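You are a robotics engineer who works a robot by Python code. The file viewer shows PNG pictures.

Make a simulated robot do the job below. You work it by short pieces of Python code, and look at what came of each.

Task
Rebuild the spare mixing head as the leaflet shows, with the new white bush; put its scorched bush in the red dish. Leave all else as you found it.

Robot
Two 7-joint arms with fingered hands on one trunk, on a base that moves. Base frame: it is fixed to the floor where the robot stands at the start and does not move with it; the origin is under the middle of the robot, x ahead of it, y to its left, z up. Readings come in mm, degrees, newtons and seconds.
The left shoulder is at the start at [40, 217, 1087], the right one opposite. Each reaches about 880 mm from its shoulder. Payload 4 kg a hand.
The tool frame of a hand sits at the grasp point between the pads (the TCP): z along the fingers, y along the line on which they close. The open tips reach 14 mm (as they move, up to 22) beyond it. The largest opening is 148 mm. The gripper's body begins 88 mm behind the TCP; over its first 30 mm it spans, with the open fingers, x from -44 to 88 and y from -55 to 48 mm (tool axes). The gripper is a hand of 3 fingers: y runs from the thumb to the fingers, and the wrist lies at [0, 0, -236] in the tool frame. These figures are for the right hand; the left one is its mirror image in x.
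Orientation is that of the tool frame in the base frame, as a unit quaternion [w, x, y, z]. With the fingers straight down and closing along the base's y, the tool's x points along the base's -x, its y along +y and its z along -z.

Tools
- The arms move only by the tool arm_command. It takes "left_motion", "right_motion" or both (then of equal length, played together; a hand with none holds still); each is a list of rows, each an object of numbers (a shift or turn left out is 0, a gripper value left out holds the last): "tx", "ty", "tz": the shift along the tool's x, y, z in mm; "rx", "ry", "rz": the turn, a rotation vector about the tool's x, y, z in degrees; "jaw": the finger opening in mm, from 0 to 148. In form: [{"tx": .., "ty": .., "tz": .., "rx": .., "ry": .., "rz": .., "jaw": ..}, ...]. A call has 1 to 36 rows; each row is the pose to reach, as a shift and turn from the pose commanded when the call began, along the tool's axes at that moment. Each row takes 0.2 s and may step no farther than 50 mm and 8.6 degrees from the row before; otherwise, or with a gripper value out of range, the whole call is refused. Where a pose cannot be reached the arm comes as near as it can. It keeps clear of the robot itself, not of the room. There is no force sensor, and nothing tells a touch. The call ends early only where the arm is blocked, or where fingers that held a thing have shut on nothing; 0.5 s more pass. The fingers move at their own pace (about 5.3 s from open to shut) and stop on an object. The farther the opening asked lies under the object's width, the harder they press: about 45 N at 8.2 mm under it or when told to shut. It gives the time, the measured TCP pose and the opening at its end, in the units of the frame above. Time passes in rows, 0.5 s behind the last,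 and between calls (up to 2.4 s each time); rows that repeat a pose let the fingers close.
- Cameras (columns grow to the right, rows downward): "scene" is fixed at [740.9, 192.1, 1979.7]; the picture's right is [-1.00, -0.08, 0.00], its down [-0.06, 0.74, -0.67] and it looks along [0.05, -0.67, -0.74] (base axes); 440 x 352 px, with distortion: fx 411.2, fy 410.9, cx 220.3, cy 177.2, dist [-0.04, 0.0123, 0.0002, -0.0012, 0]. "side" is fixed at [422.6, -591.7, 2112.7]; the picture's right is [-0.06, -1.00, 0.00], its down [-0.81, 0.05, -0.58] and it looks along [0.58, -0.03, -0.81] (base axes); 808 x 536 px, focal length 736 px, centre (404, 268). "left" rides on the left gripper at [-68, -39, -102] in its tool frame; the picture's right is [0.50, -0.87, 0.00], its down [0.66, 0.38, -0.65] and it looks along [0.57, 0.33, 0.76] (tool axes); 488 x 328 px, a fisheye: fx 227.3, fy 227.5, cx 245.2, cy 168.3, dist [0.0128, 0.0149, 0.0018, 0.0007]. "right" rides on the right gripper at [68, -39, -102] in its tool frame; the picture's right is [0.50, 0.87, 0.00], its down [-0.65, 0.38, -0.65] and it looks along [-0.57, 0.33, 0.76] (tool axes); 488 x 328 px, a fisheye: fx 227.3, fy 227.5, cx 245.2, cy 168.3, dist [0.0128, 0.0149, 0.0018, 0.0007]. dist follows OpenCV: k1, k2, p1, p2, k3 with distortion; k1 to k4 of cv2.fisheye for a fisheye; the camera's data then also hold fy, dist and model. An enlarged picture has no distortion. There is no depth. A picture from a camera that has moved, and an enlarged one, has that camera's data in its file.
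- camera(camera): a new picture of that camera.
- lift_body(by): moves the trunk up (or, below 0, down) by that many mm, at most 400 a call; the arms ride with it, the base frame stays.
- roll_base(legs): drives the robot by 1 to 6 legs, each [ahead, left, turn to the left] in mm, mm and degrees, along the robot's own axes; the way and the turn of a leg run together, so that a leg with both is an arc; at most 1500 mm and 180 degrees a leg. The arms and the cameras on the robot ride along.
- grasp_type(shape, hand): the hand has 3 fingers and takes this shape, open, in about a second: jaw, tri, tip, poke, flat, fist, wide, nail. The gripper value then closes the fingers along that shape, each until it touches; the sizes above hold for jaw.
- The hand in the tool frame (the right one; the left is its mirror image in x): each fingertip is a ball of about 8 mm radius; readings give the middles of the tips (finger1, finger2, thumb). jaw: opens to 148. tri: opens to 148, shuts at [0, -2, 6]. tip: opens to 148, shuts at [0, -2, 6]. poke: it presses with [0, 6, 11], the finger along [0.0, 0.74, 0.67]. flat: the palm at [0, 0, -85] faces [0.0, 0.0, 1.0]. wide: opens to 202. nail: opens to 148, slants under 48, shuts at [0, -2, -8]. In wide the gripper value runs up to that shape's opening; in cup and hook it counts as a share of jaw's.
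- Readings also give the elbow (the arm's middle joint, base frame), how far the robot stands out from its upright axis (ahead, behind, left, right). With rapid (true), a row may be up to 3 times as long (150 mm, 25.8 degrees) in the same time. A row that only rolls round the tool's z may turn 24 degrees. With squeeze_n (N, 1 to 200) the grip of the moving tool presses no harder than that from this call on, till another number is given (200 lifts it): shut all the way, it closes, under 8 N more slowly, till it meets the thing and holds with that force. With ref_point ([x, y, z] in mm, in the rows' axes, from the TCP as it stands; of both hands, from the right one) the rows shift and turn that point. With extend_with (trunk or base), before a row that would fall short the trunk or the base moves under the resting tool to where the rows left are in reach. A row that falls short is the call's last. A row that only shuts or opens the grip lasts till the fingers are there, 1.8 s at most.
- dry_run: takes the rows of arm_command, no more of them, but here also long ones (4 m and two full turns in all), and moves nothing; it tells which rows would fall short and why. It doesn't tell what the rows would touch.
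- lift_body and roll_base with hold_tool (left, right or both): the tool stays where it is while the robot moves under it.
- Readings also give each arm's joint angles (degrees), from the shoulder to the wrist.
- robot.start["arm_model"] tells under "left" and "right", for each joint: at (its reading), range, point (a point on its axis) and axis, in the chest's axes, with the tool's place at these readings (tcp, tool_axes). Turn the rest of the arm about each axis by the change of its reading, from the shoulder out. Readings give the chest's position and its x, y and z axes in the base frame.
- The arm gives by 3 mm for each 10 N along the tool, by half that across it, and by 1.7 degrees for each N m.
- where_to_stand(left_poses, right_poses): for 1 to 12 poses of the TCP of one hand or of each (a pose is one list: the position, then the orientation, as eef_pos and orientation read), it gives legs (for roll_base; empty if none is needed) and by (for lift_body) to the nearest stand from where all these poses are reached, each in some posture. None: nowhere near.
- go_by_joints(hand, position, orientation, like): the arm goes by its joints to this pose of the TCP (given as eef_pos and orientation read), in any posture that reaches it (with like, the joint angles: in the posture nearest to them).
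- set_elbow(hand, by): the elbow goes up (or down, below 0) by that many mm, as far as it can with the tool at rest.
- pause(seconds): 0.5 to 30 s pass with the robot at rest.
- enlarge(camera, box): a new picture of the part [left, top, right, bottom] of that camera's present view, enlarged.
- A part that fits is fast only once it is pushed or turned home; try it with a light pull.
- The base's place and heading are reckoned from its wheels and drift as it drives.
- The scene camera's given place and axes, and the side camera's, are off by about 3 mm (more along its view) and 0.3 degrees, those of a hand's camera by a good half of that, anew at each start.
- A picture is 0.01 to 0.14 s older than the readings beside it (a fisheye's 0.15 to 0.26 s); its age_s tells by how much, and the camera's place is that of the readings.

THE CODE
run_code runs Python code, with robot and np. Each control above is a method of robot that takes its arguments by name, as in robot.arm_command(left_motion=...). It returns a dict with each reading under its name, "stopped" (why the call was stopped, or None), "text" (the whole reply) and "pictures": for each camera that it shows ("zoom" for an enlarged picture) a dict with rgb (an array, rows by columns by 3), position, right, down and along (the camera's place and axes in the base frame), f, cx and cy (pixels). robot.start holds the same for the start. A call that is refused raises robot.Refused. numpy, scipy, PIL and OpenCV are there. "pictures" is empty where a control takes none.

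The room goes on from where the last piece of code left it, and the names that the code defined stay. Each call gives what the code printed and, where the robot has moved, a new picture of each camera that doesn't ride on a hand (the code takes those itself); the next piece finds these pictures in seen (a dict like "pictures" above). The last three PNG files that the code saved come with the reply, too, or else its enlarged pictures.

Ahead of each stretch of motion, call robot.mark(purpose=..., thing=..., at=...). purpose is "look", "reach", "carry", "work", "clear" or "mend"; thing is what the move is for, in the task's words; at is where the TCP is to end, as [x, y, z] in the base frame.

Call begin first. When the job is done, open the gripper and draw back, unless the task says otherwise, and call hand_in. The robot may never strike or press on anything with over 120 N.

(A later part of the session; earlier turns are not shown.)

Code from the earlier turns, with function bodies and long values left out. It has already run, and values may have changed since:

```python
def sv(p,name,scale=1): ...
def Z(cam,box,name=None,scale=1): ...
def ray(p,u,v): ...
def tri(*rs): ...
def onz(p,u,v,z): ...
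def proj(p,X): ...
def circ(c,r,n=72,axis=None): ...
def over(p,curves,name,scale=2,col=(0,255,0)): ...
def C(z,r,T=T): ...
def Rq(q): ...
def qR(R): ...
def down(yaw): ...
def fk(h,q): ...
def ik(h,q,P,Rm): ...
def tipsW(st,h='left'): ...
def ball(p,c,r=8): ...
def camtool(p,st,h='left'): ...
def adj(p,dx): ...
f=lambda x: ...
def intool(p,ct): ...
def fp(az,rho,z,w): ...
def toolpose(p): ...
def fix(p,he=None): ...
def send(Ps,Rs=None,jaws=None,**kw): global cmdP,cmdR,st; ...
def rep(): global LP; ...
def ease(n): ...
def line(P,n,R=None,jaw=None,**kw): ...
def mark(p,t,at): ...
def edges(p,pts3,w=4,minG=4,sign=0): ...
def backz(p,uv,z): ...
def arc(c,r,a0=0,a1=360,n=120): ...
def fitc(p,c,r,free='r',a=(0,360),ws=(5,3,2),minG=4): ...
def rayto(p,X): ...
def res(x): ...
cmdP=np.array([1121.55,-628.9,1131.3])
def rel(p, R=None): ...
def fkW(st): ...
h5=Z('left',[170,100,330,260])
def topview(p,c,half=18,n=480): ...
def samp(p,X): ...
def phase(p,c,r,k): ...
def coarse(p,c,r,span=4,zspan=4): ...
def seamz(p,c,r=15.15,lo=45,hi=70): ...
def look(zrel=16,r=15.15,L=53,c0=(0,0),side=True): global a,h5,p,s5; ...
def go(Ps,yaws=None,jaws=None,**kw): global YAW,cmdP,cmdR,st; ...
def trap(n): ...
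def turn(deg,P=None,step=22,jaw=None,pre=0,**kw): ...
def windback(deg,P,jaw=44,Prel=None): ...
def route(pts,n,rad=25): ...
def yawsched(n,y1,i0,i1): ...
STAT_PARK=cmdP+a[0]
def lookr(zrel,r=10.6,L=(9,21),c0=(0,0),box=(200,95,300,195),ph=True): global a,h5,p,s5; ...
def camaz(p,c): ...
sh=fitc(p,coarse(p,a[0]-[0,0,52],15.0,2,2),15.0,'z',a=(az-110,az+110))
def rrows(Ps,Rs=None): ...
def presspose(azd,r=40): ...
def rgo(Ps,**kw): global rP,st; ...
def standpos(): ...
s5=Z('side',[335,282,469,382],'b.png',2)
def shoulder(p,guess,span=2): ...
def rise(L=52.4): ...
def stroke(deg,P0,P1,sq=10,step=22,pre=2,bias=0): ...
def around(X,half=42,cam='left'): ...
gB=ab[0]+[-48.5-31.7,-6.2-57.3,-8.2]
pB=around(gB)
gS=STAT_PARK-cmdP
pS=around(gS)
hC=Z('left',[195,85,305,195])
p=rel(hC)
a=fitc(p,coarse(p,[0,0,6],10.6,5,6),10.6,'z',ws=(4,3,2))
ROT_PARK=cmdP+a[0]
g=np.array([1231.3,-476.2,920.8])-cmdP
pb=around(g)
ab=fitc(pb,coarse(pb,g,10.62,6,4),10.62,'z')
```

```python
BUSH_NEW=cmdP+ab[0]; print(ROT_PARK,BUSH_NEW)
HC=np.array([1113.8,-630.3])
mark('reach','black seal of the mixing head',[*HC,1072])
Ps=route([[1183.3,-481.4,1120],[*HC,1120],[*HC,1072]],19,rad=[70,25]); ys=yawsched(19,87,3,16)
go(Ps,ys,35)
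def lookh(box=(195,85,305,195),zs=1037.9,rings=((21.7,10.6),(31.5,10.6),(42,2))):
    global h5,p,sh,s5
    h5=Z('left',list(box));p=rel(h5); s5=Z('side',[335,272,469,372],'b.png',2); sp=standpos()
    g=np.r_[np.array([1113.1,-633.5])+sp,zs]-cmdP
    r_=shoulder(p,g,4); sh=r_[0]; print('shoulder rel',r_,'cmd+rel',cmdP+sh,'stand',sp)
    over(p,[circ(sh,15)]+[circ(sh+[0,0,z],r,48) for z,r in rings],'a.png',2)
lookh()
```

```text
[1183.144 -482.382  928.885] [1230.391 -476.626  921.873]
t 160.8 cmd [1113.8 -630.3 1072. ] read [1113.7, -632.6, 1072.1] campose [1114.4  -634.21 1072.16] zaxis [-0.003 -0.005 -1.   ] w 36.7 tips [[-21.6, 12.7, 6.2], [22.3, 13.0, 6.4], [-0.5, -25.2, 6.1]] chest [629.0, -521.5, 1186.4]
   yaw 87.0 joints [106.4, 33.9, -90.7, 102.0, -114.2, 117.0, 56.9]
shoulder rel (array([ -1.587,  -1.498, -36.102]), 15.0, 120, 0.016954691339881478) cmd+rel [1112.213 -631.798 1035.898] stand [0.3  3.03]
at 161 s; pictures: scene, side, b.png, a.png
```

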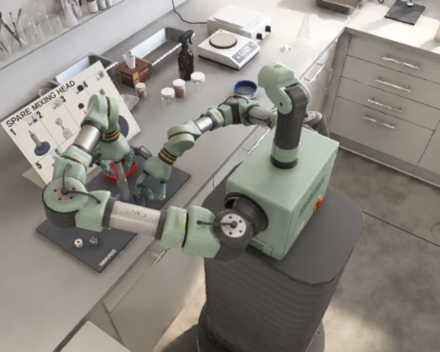

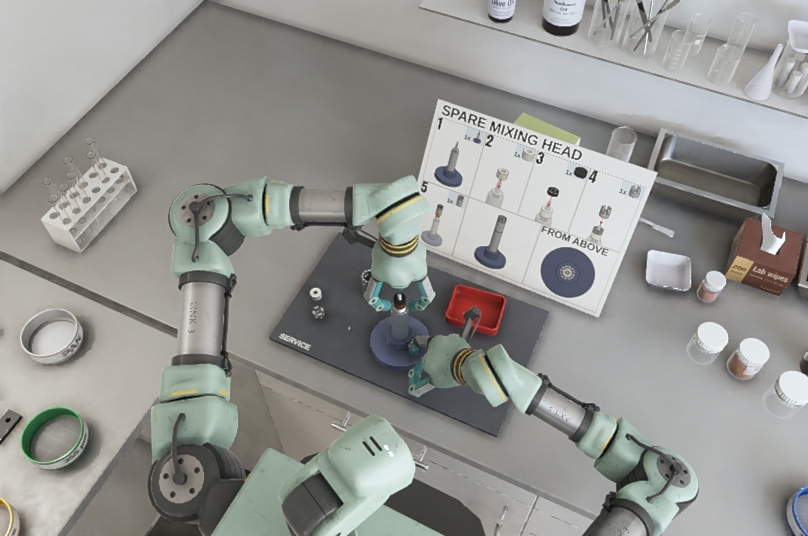

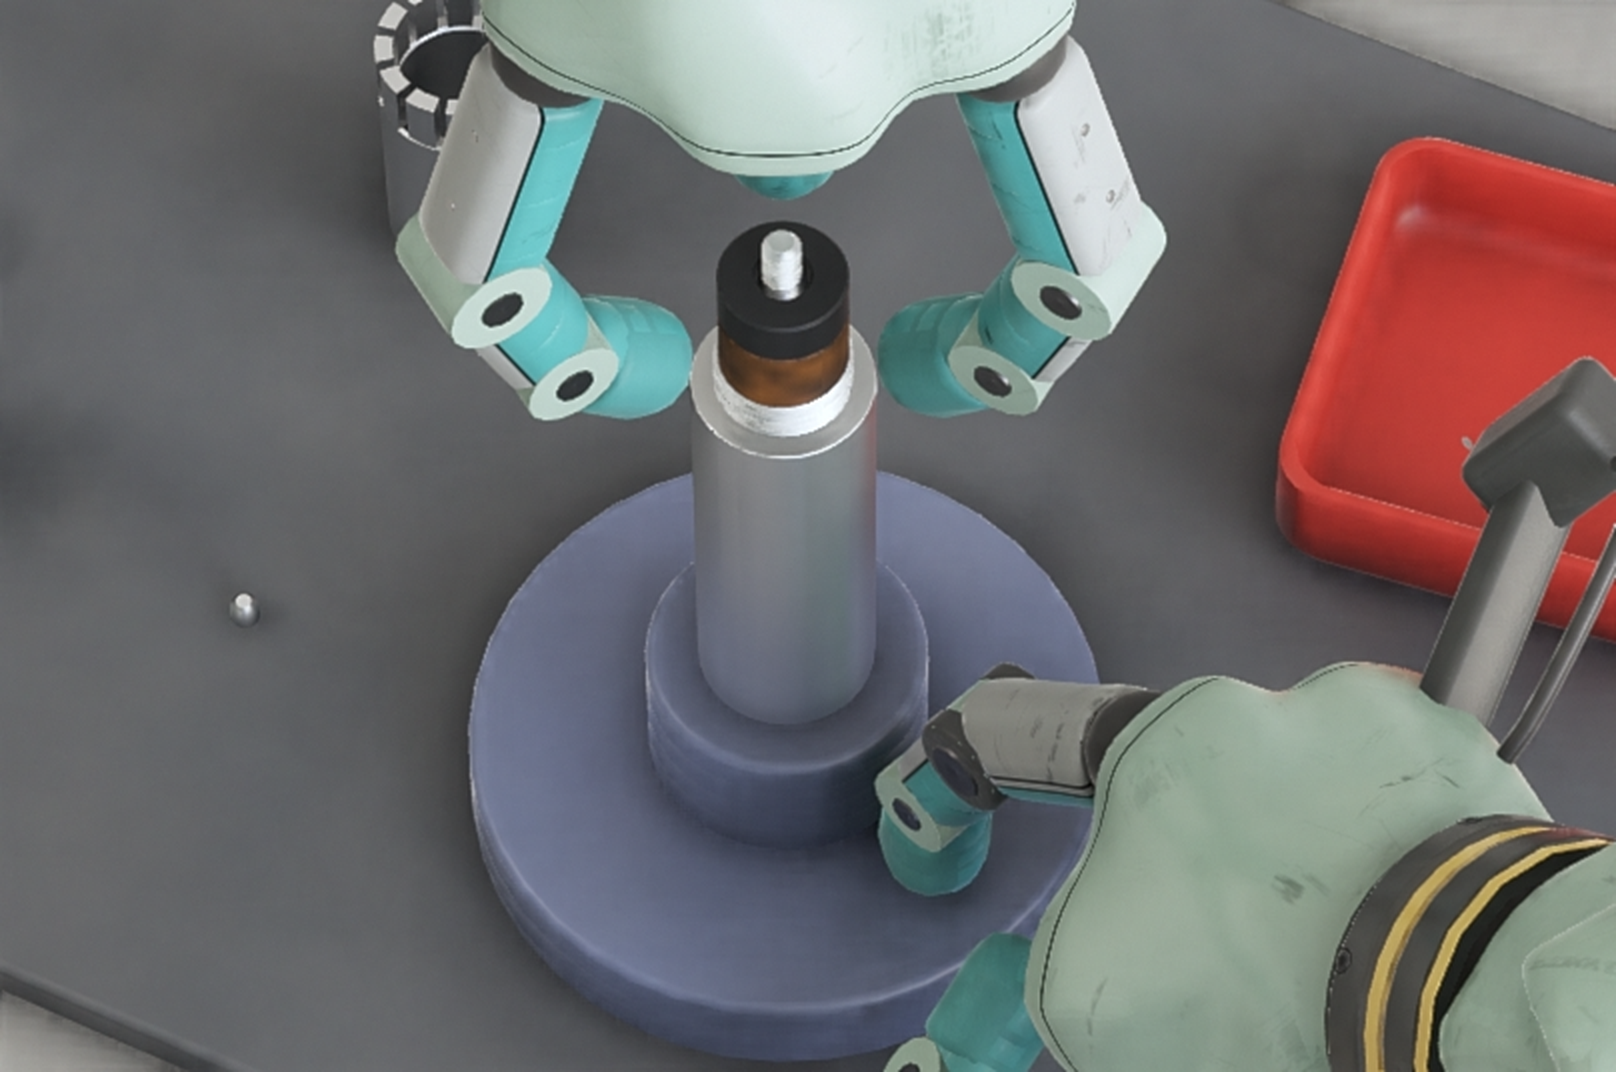

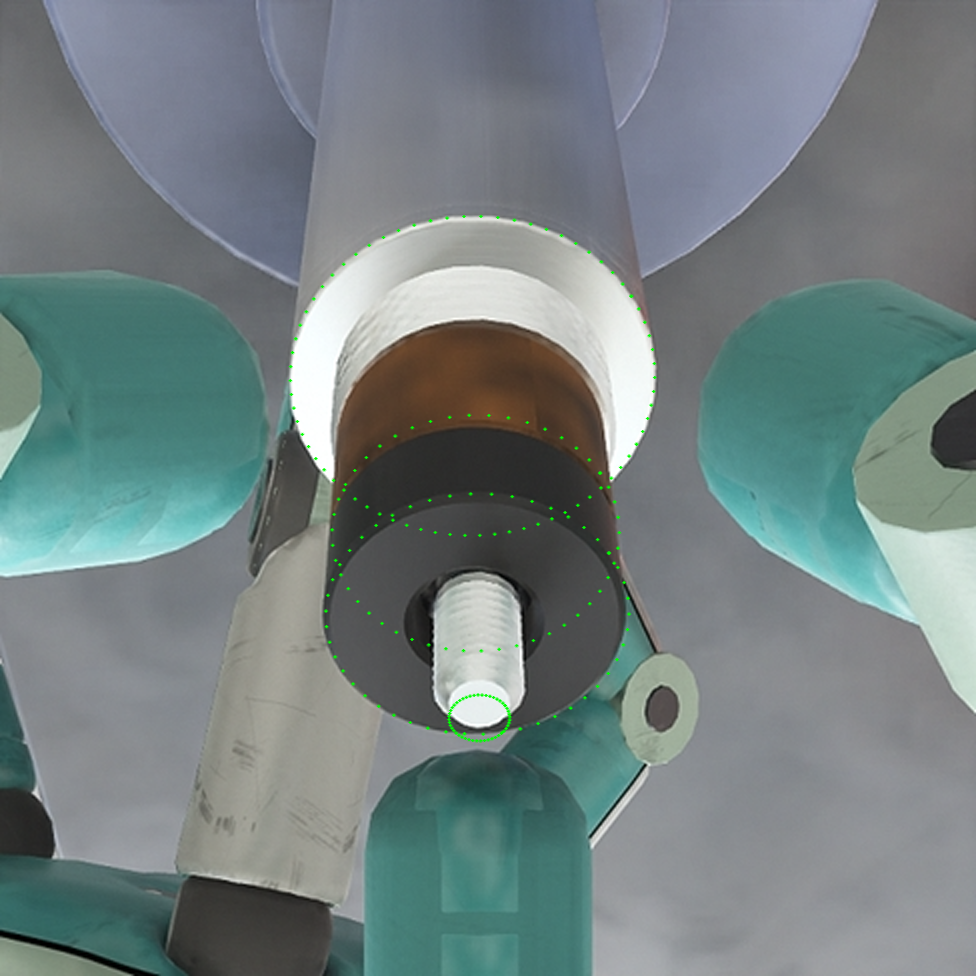

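```python
az=camaz(p,sh)
se=fitc(p,sh+[0,0,31.5],10.6,'z',a=(az+65,az+295),ws=(4,3,2)); print('seal top',se)
sb=fitc(p,sh+[0,0,23],10.6,'z',a=(az-75,az+75),ws=(4,3,2)); print('seal bottom',sb)
def sil(p,c,r,z0,z1,w=4):
    # silhouette of a vertical cylinder: returns its axis (x,y) from the two tangent planes
    o_=p['position'][:2]; d=np.array(c[:2])-o_; D=np.linalg.norm(d); b=np.arctan2(d[1],d[0]); al=np.arcsin(r/D); out=[]
    for sg in (-1,1):
        t=o_+np.sqrt(D*D-r*r)*np.array([np.cos(b+sg*al),np.sin(b+sg*al)])
        uv=edges(p,np.c_[np.tile(t,(25,1)),np.linspace(z0,z1,25)],w,2); X=backz(p,uv,z0)[:,:2]-o_
        out.append(np.median((np.arctan2(X[:,1],X[:,0])-b+np.pi)%(2*np.pi)-np.pi))
    D2=r/np.sin((out[1]-out[0])/2); b2=b+np.mean(out); return o_+D2*np.array([np.cos(b2),np.sin(b2)])
print('axis from seal/bush silhouettes',sil(p,sh,10.6,-22,-7))
print('axis from tube',sil(p,sh,15.1,-90,-45,6))
over(p,[circ(se[0],10.6),circ(se[0]-[0,0,9],10.6),circ(se[0]-[0,0,31],15)],'a.png',2)
```

```text
seal top (array([-1.625, -1.172, -4.411]), 10.6, 120, 0.03261602561177135)
seal bottom (array([ -0.772,   0.008, -10.081]), 10.6, 114, 0.03648154026440853)
axis from seal/bush silhouettes [-1.915 -1.605]
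axis from tube [-1.783 -1.654]
at 161 s; pictures: a.png
```

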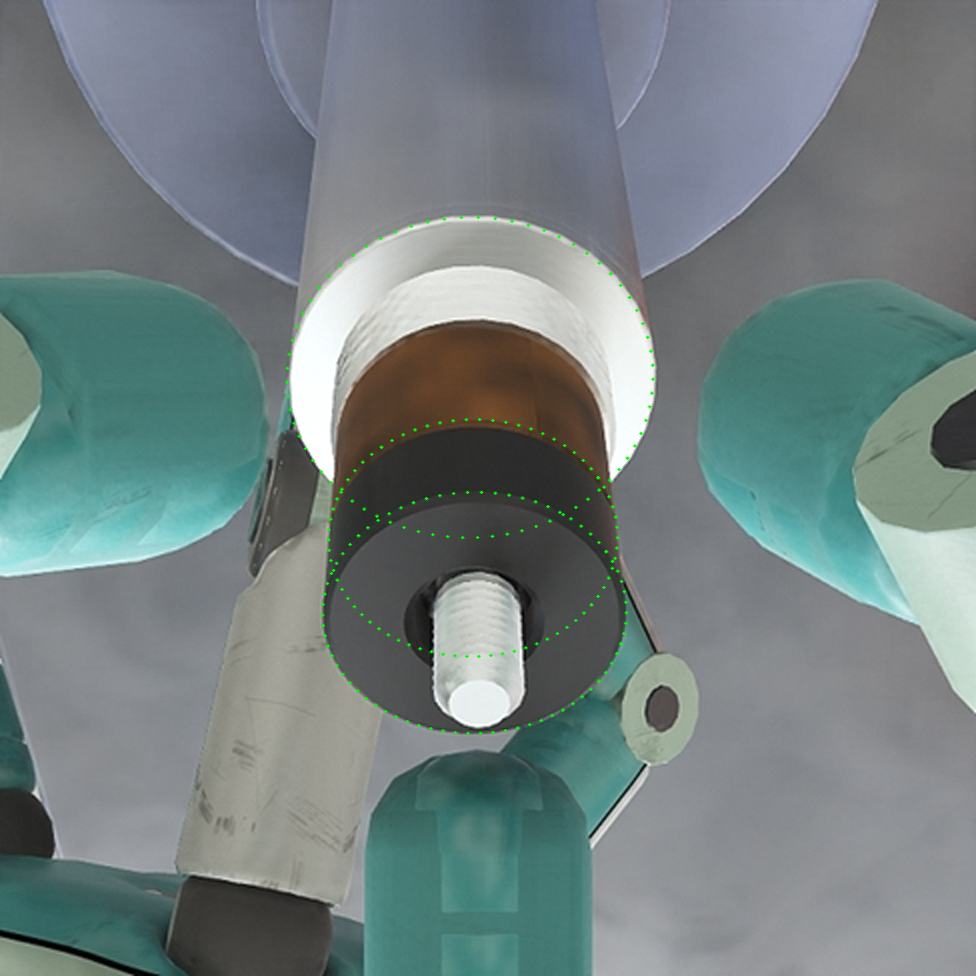

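```python
P=cmdP+[-1.0,-0.5,-1.0]
go([P,P,P],jaws=[None,0,0],squeeze_n=8)
lookh(zs=1036.5); sv(h5,'c.png',2)
mark('carry','black seal of the mixing head',[1183,-482.4,941])
line(P+[0,0,7],3)
lookh(zs=1036.5)
```

```text
t 162.4 cmd [1112.8 -630.8 1071. ] read [1112.8, -633.7, 1071.6] campose [1111.2 -633.7 1072. ] zaxis [-0.002 -0.003 -1.   ] w 18.4 tips [[-14.3, 7.7, 5.1], [13.7, 7.1, 4.7], [-0.7, -15.7, 4.8]] chest [628.9, -521.5, 1186.4]
   yaw 87.0 joints [106.2, 33.9, -90.6, 102.2, -114.3, 116.9, 57.2]
shoulder rel (array([ -0.775,  -0.57 , -33.978]), 15.0, 116, 0.016899245714771638) cmd+rel [1112.025 -631.37  1037.022] stand [0.3  2.98]
t 163.4 cmd [1112.8 -630.8 1078. ] read [1112.7, -632.8, 1078.2] campose [1112.92 -632.53 1078.64] zaxis [-0.001 -0.004 -1.   ] w 18.4 tips [[-14.3, 7.7, 5.1], [13.7, 7.1, 4.7], [-0.7, -15.7, 4.8]] chest [628.9, -521.5, 1186.4]
shoulder rel (array([ -0.271,  -0.878, -40.958]), 15.0, 120, 0.016869504164031213) cmd+rel [1112.529 -631.678 1037.042] stand [0.3  2.97]
at 163 s; pictures: scene, side, c.png, b.png, a.png
```

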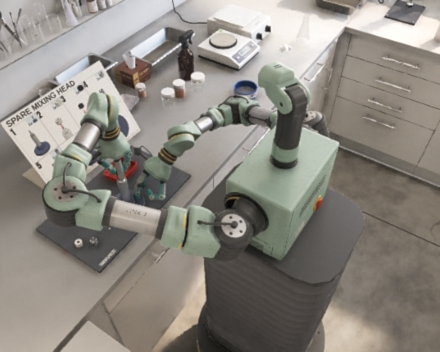

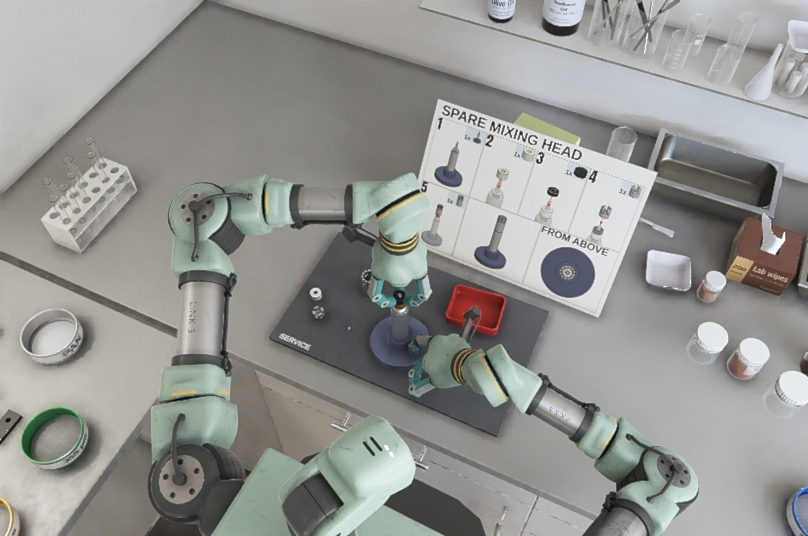

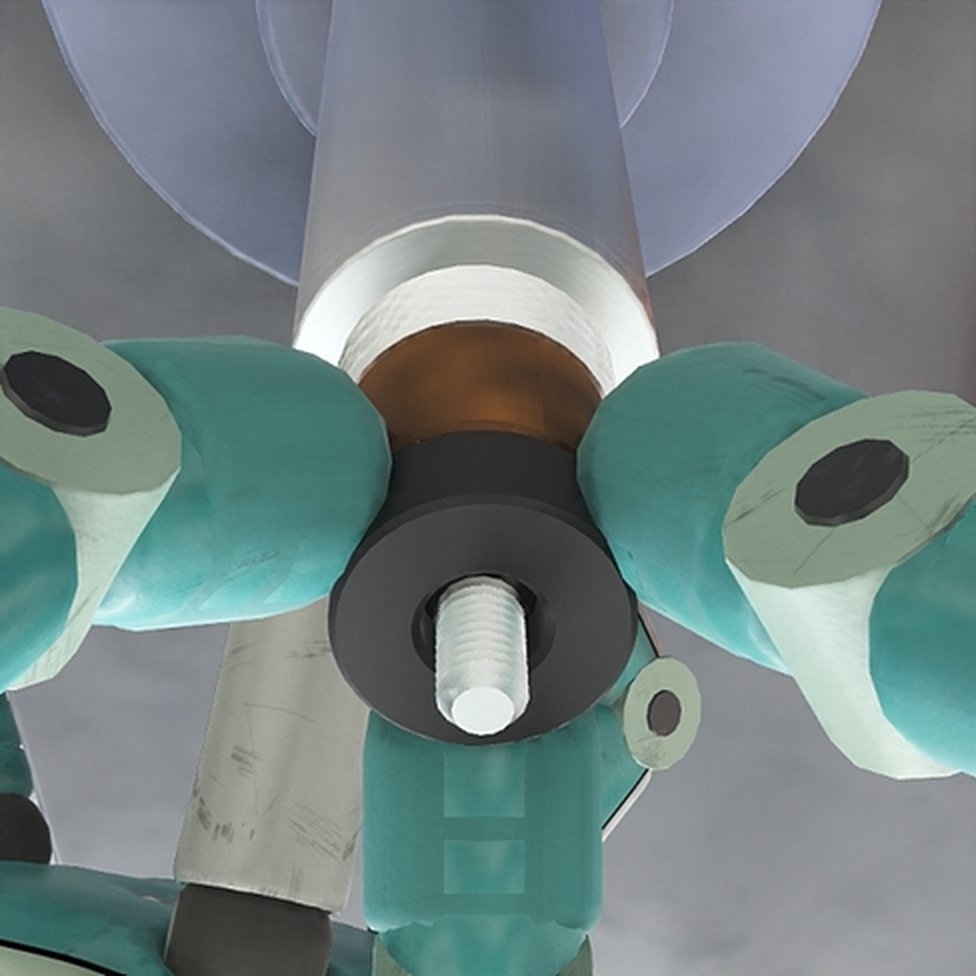

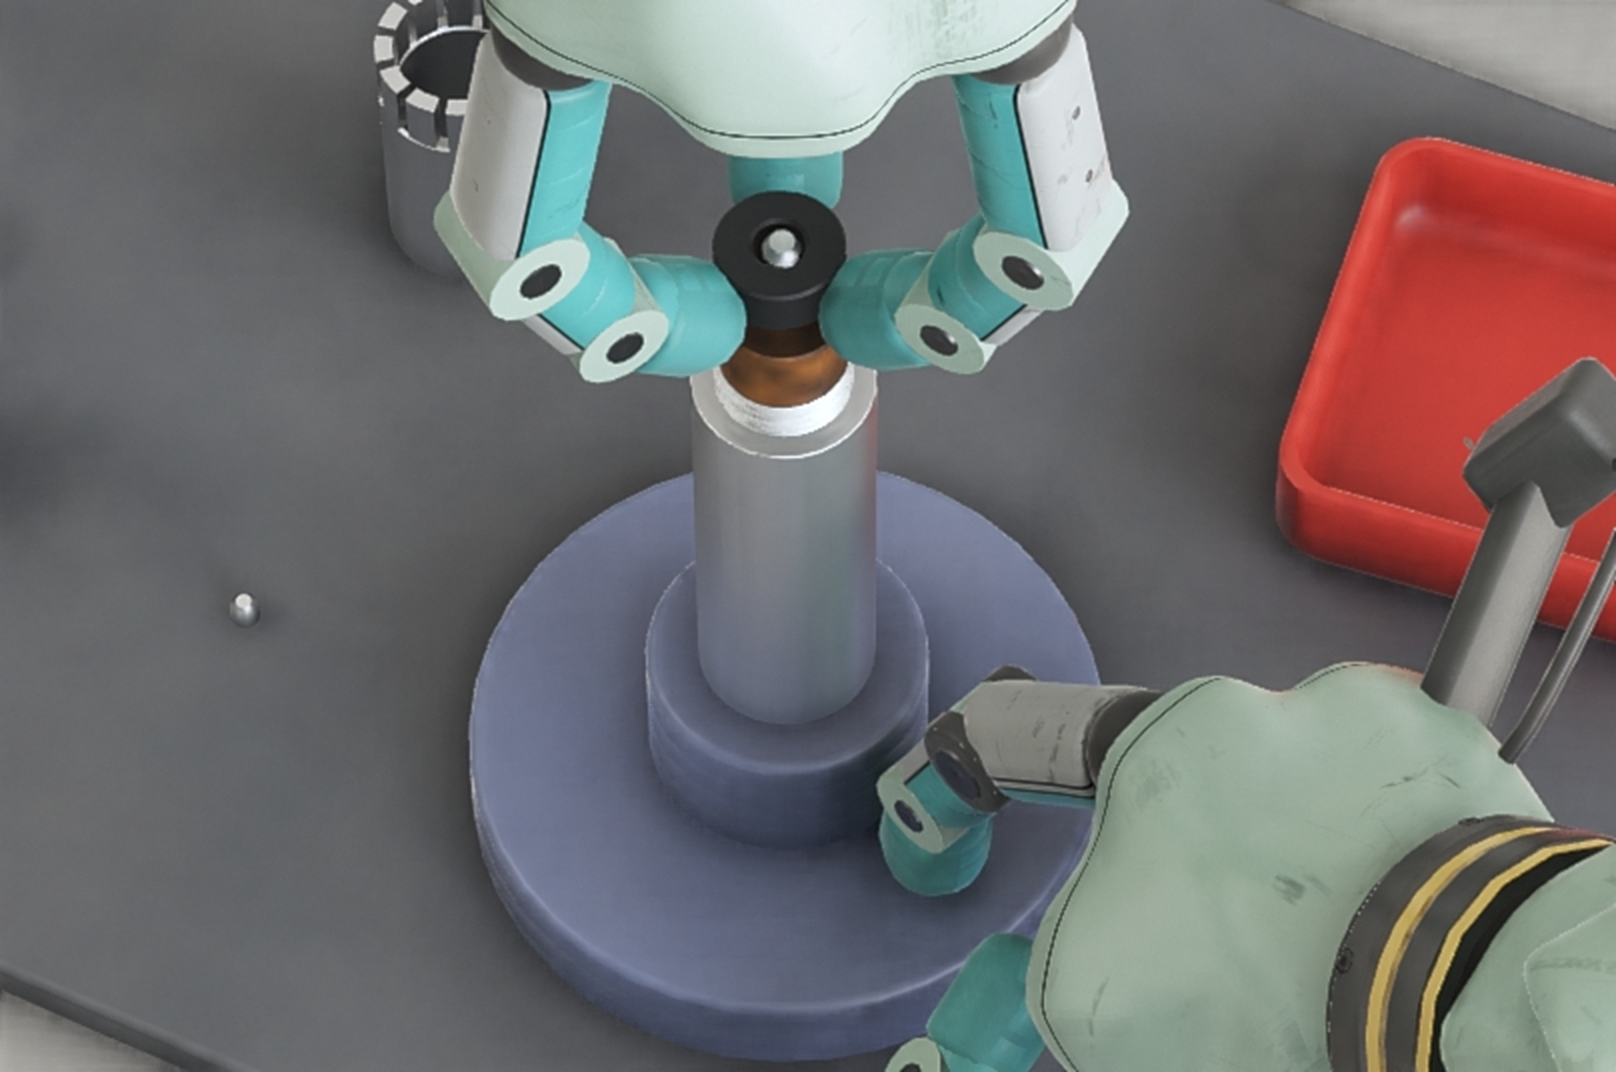

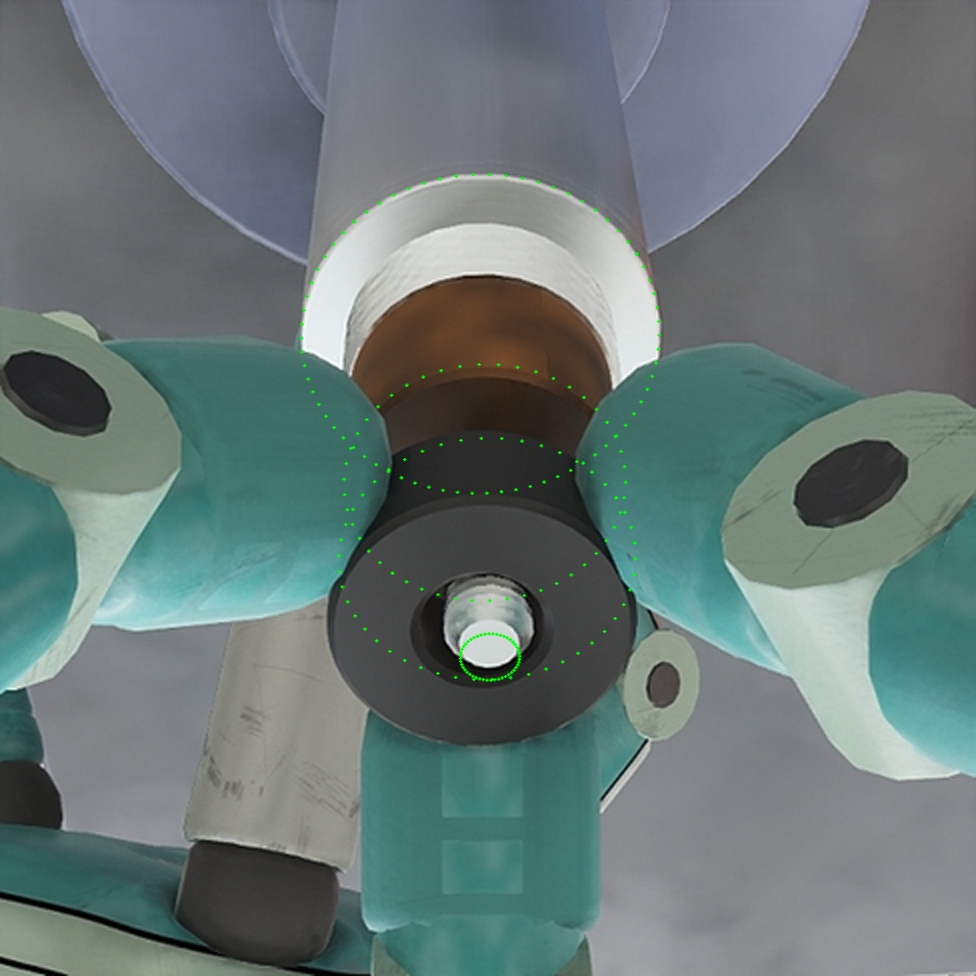

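```python
def held(r=10.6,z=-2.5,box=(195,85,305,195)):
    global h5,p,a
    h5=Z('left',list(box));p=rel(h5); az=camaz(p,[0,0,0])
    a=fitc(p,coarse(p,[0,0,z],r,3,2),r,'z',a=(az+65,az+295),ws=(4,3,2)); print('held top',a); return a[0]
held()
Ps=route([[1112.8,-631,1112],[1183.3,-481.8,1080],[1183.3,-481.8,947]],18,rad=[15,60])
go(Ps)
held(); g=ROT_PARK-cmdP
over(p,[circ(a[0],10.6),circ(g,10.6),circ(g-[0,0,20.6],10.6)],'a.png',2)
g=BUSH_NEW-cmdP; pb=around(g); ab=fitc(pb,coarse(pb,g,10.62,6,4),10.62,'z');print('bush',ab,'cmd+rel',cmdP+ab[0],'rotor rel',ab[0]+[-47.25,-5.76,7.0]); over(pb,[circ(ab[0],10.62)],'b.png',1.5)
sC=Z('side',[275,275,365,335],'c.png',2)
```

```text
held top (array([-0.559, -0.376, -1.794]), 10.6, 120, 0.06336274759486837)
t 168.2 cmd [1183.3 -481.8  947. ] read [1183.0, -483.1, 946.5] campose [1183.12 -483.63  947.08] zaxis [-0.001 -0.005 -1.   ] w 18.5 tips [[-14.3, 7.7, 5.1], [13.4, 8.1, 6.2], [-0.7, -15.7, 4.8]] chest [629.7, -520.6, 1185.0]
   yaw 87.0 joints [95.4, 57.4, -97.7, 108.4, -120.8, 103.7, 45.7]
held top (array([-0.851, -0.499, -1.746]), 10.6, 116, 0.040146429650669724)
bush (array([ 46.787,   6.336, -26.023]), 10.62, 120, 0.013300394128322957) cmd+rel [1230.087 -475.464  920.977] rotor rel [ -0.463   0.576 -19.023]
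at 168 s; pictures: scene, side, a.png, b.png, c.png
```

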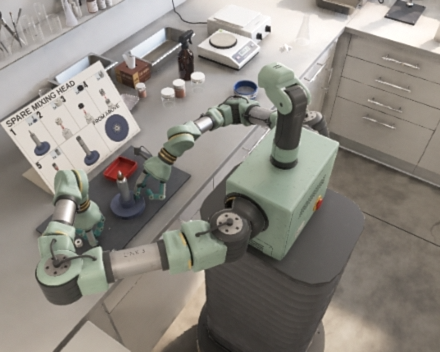

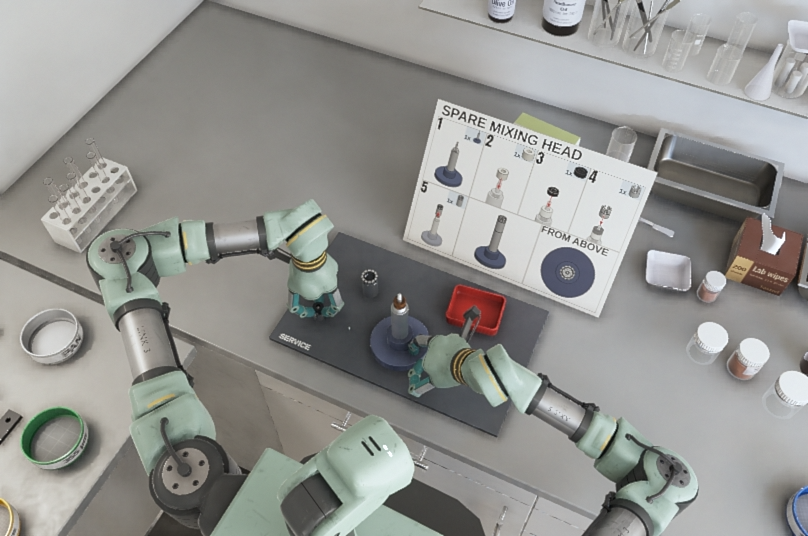

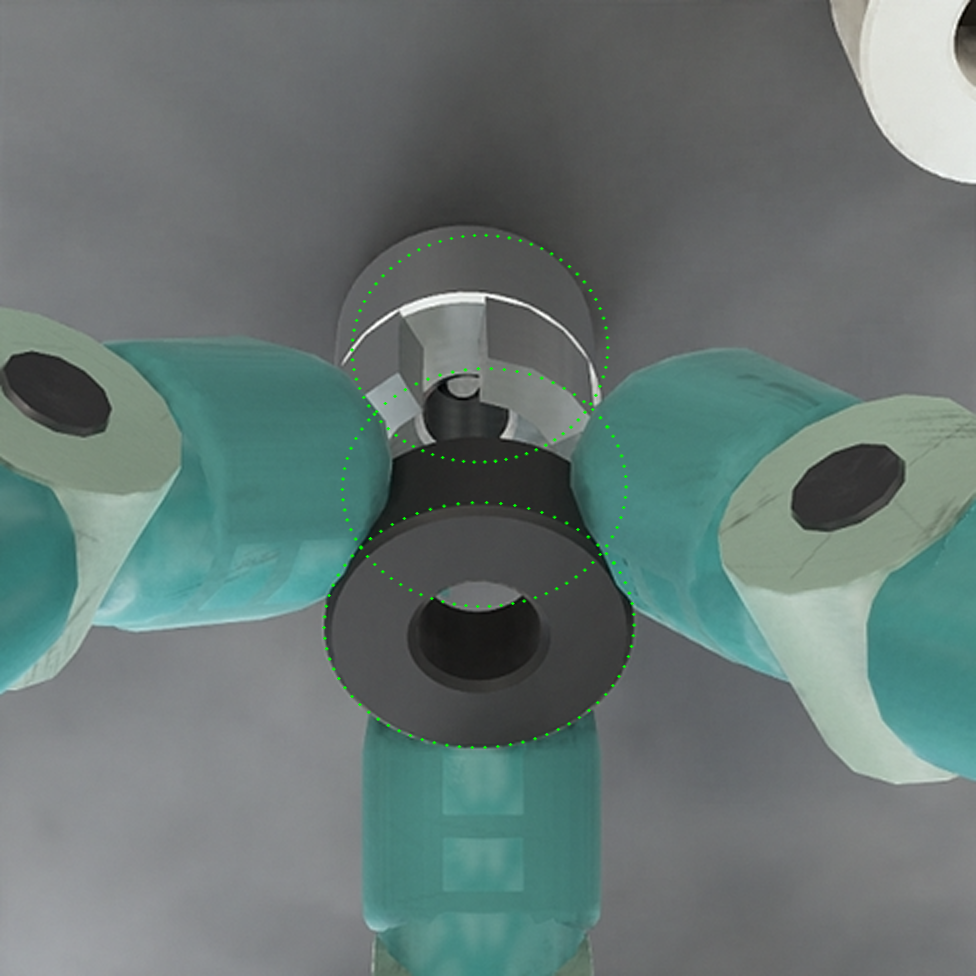

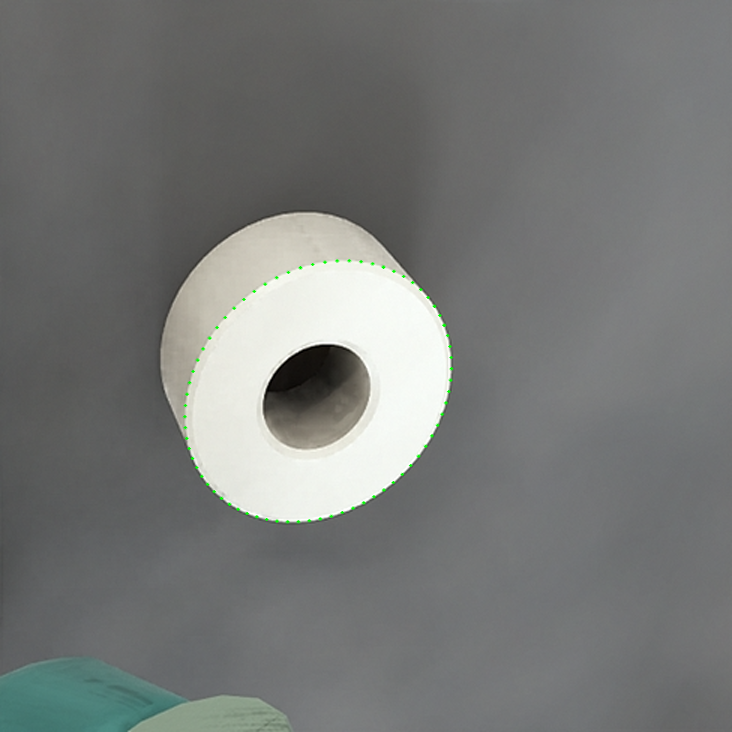

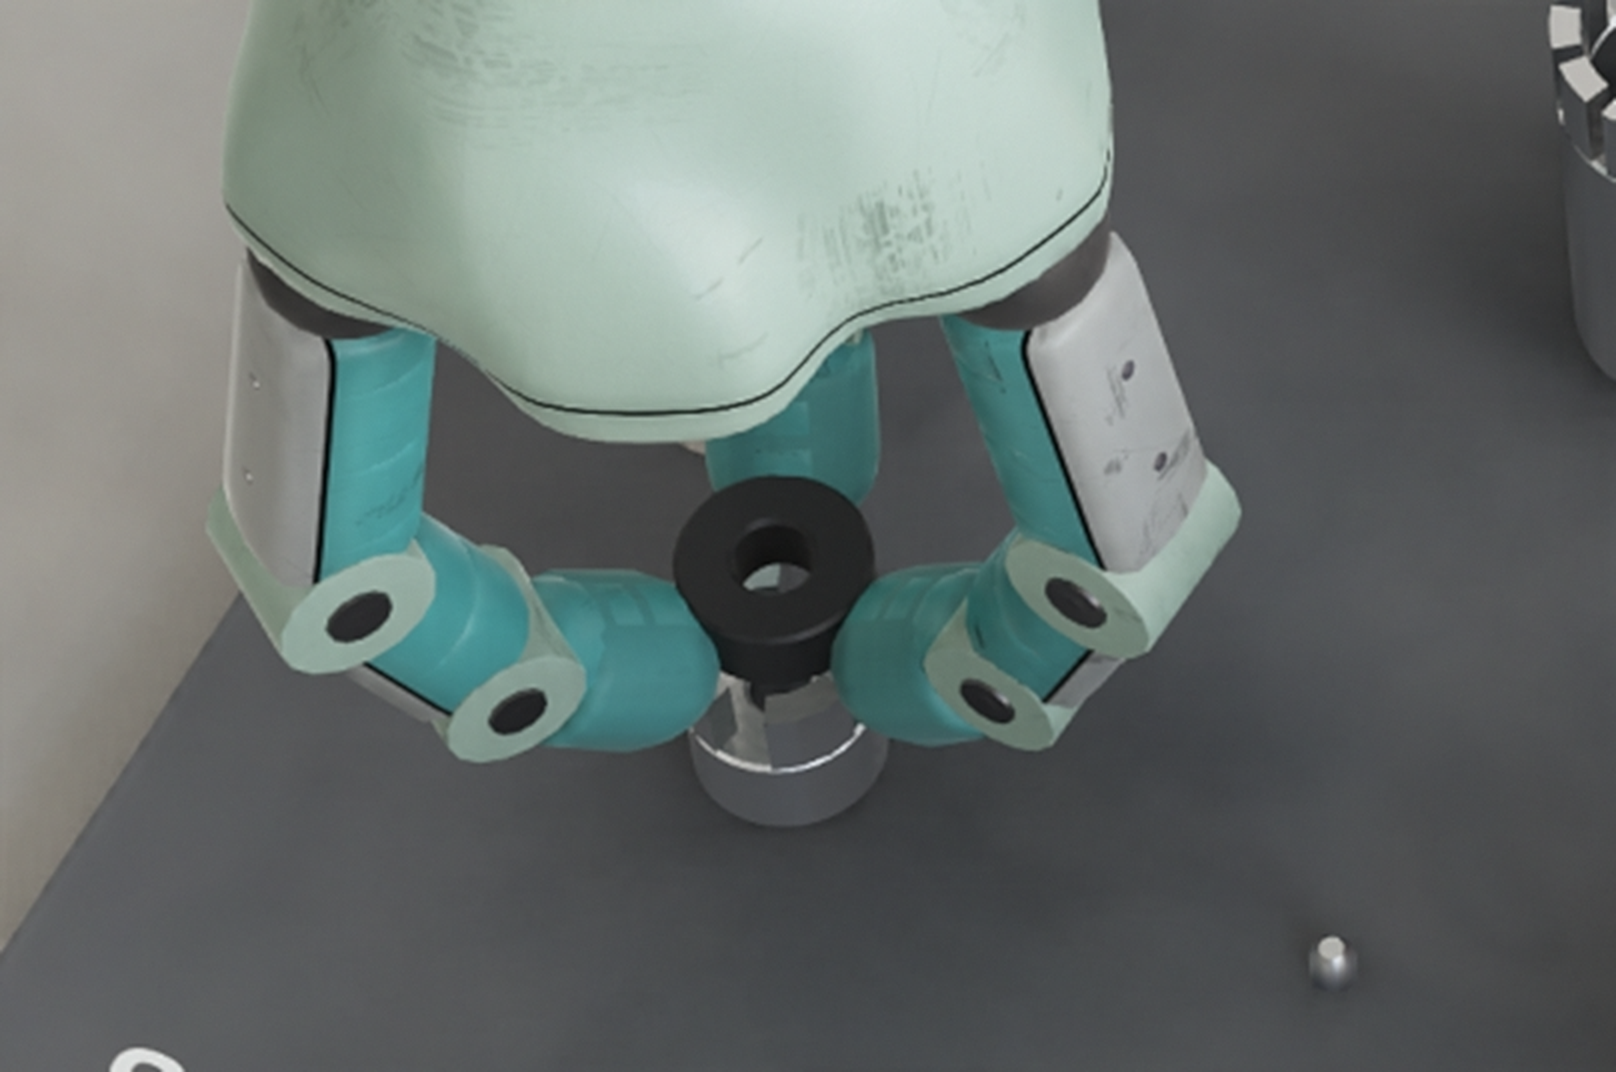

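```python
held()
over(p,[circ(a[0],10.6),circ(a[0]-[0,0,9.3],10.6),circ([-0.46,0.58,-19],10.6)],'a.png',2)
s_=Z('side',[275,275,365,335],'b.png',1.5)
sv(robot.camera(camera='side')['pictures']['side'],'c.png',1.5)
```

```text
held top (array([-0.849, -0.496, -1.74 ]), 10.6, 116, 0.03069149279208272)
at 168 s; pictures: a.png, b.png, c.png
```

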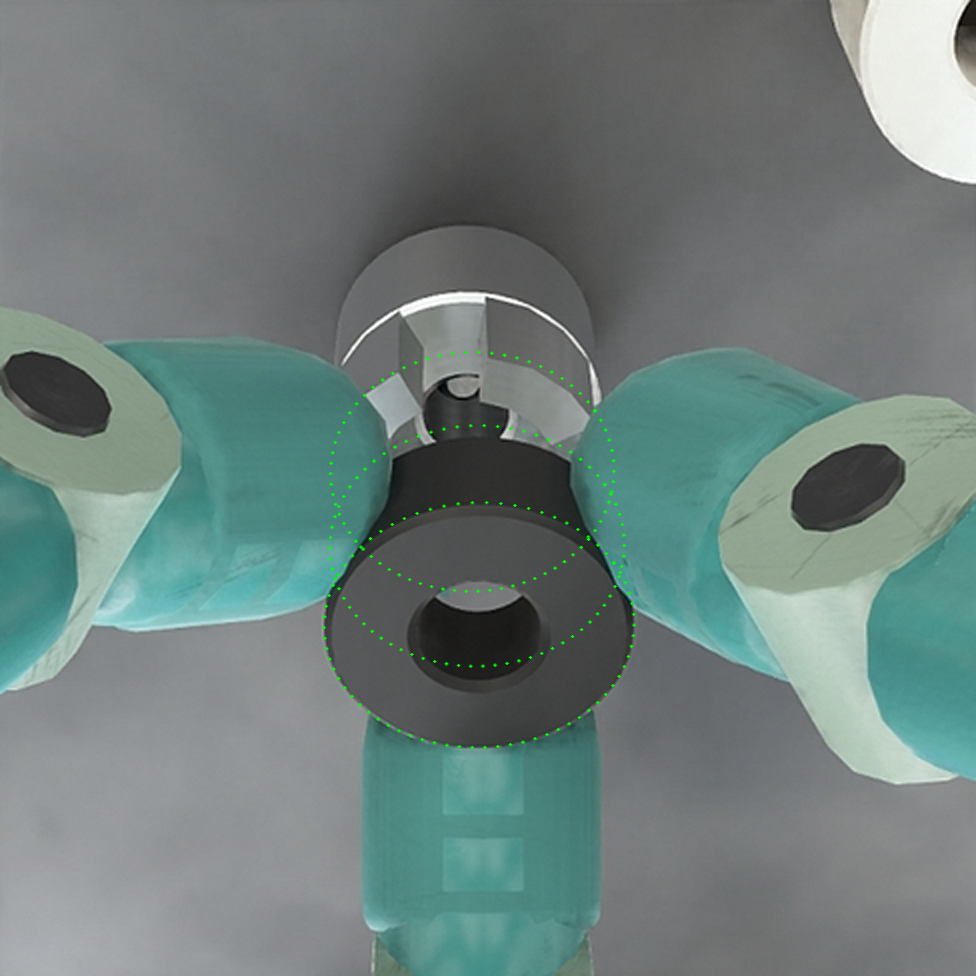

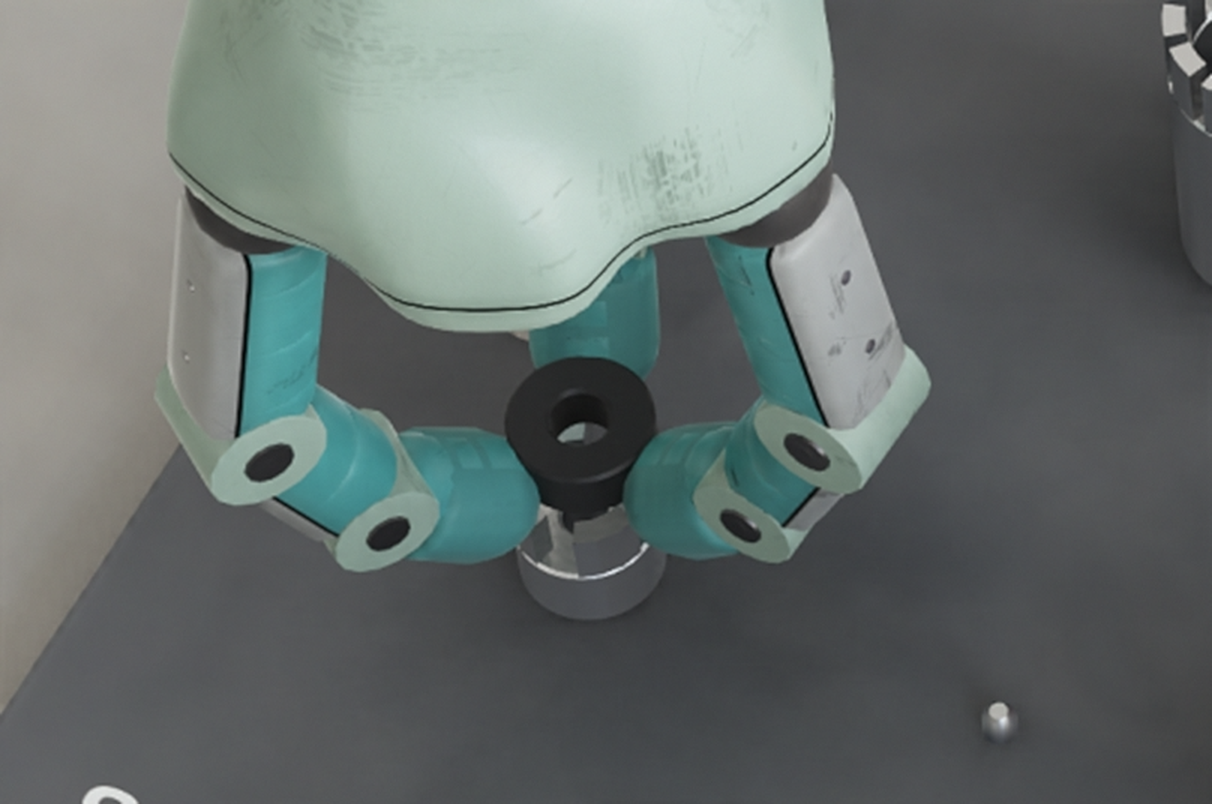

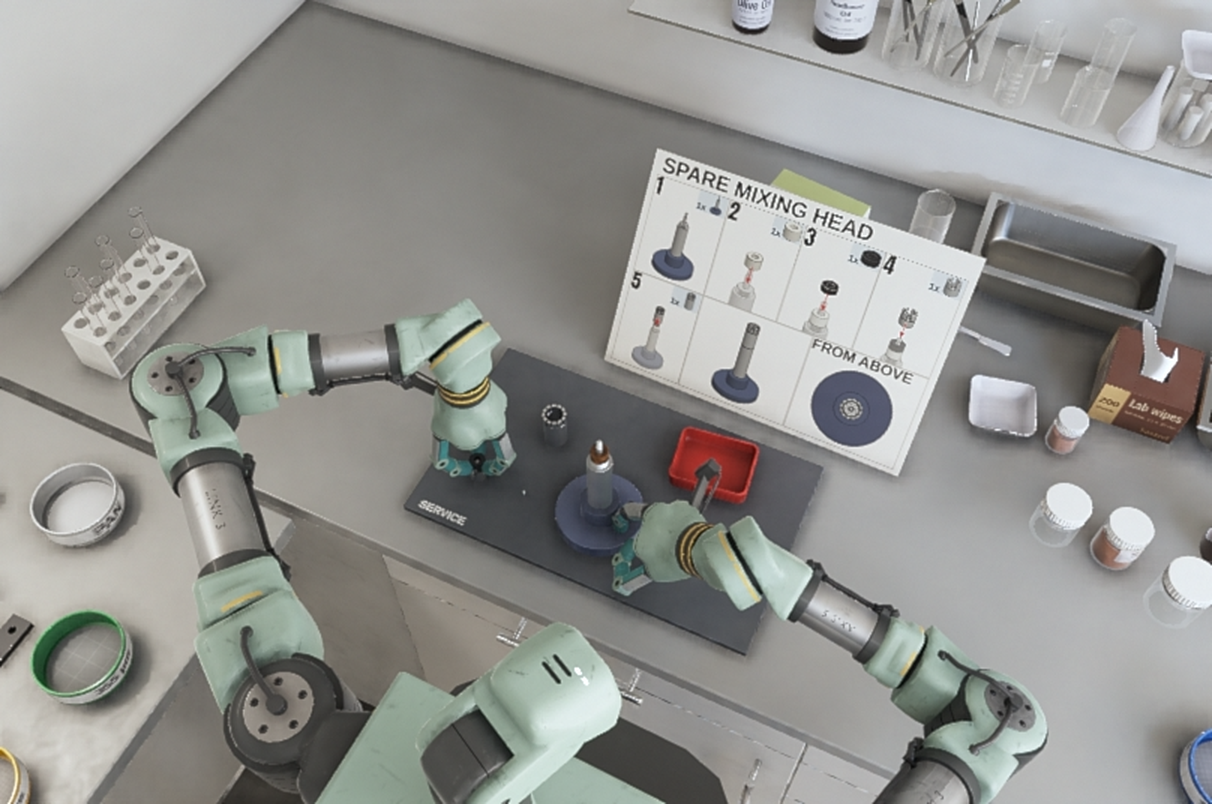

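```python
P=np.array([1183.6,-480.9,938.6])
mark('carry','black seal',P)
go([cmdP+(P-cmdP)*k for k in ease(4)])
held()
over(p,[circ(a[0],10.6),circ(a[0]-[0,0,8],10.6),circ(a[0]-[0,0,8.5+9.2],10.6),circ(a[0]-[0,0,8.5+20.6],10.6)],'a.png',2)
s_=Z('side',[275,275,365,335],'b.png',1.5)
```

```text
t 169.5 cmd [1183.6 -480.9  938.6] read [1183.9, -481.6, 938.4] campose [1183.6  -481.88  938.8 ] zaxis [-0.003 -0.004 -1.   ] w 18.8 tips [[-14.3, 7.7, 5.1], [13.4, 8.1, 6.2], [-0.7, -15.7, 4.8]] chest [629.7, -520.4, 1185.0]
   yaw 87.0 joints [94.4, 57.6, -97.8, 108.3, -121.1, 102.7, 45.9]
held top (array([-0.942, -0.537, -1.735]), 10.6, 116, 0.039801090922747306)
at 169 s; pictures: scene, side, a.png, b.png
```

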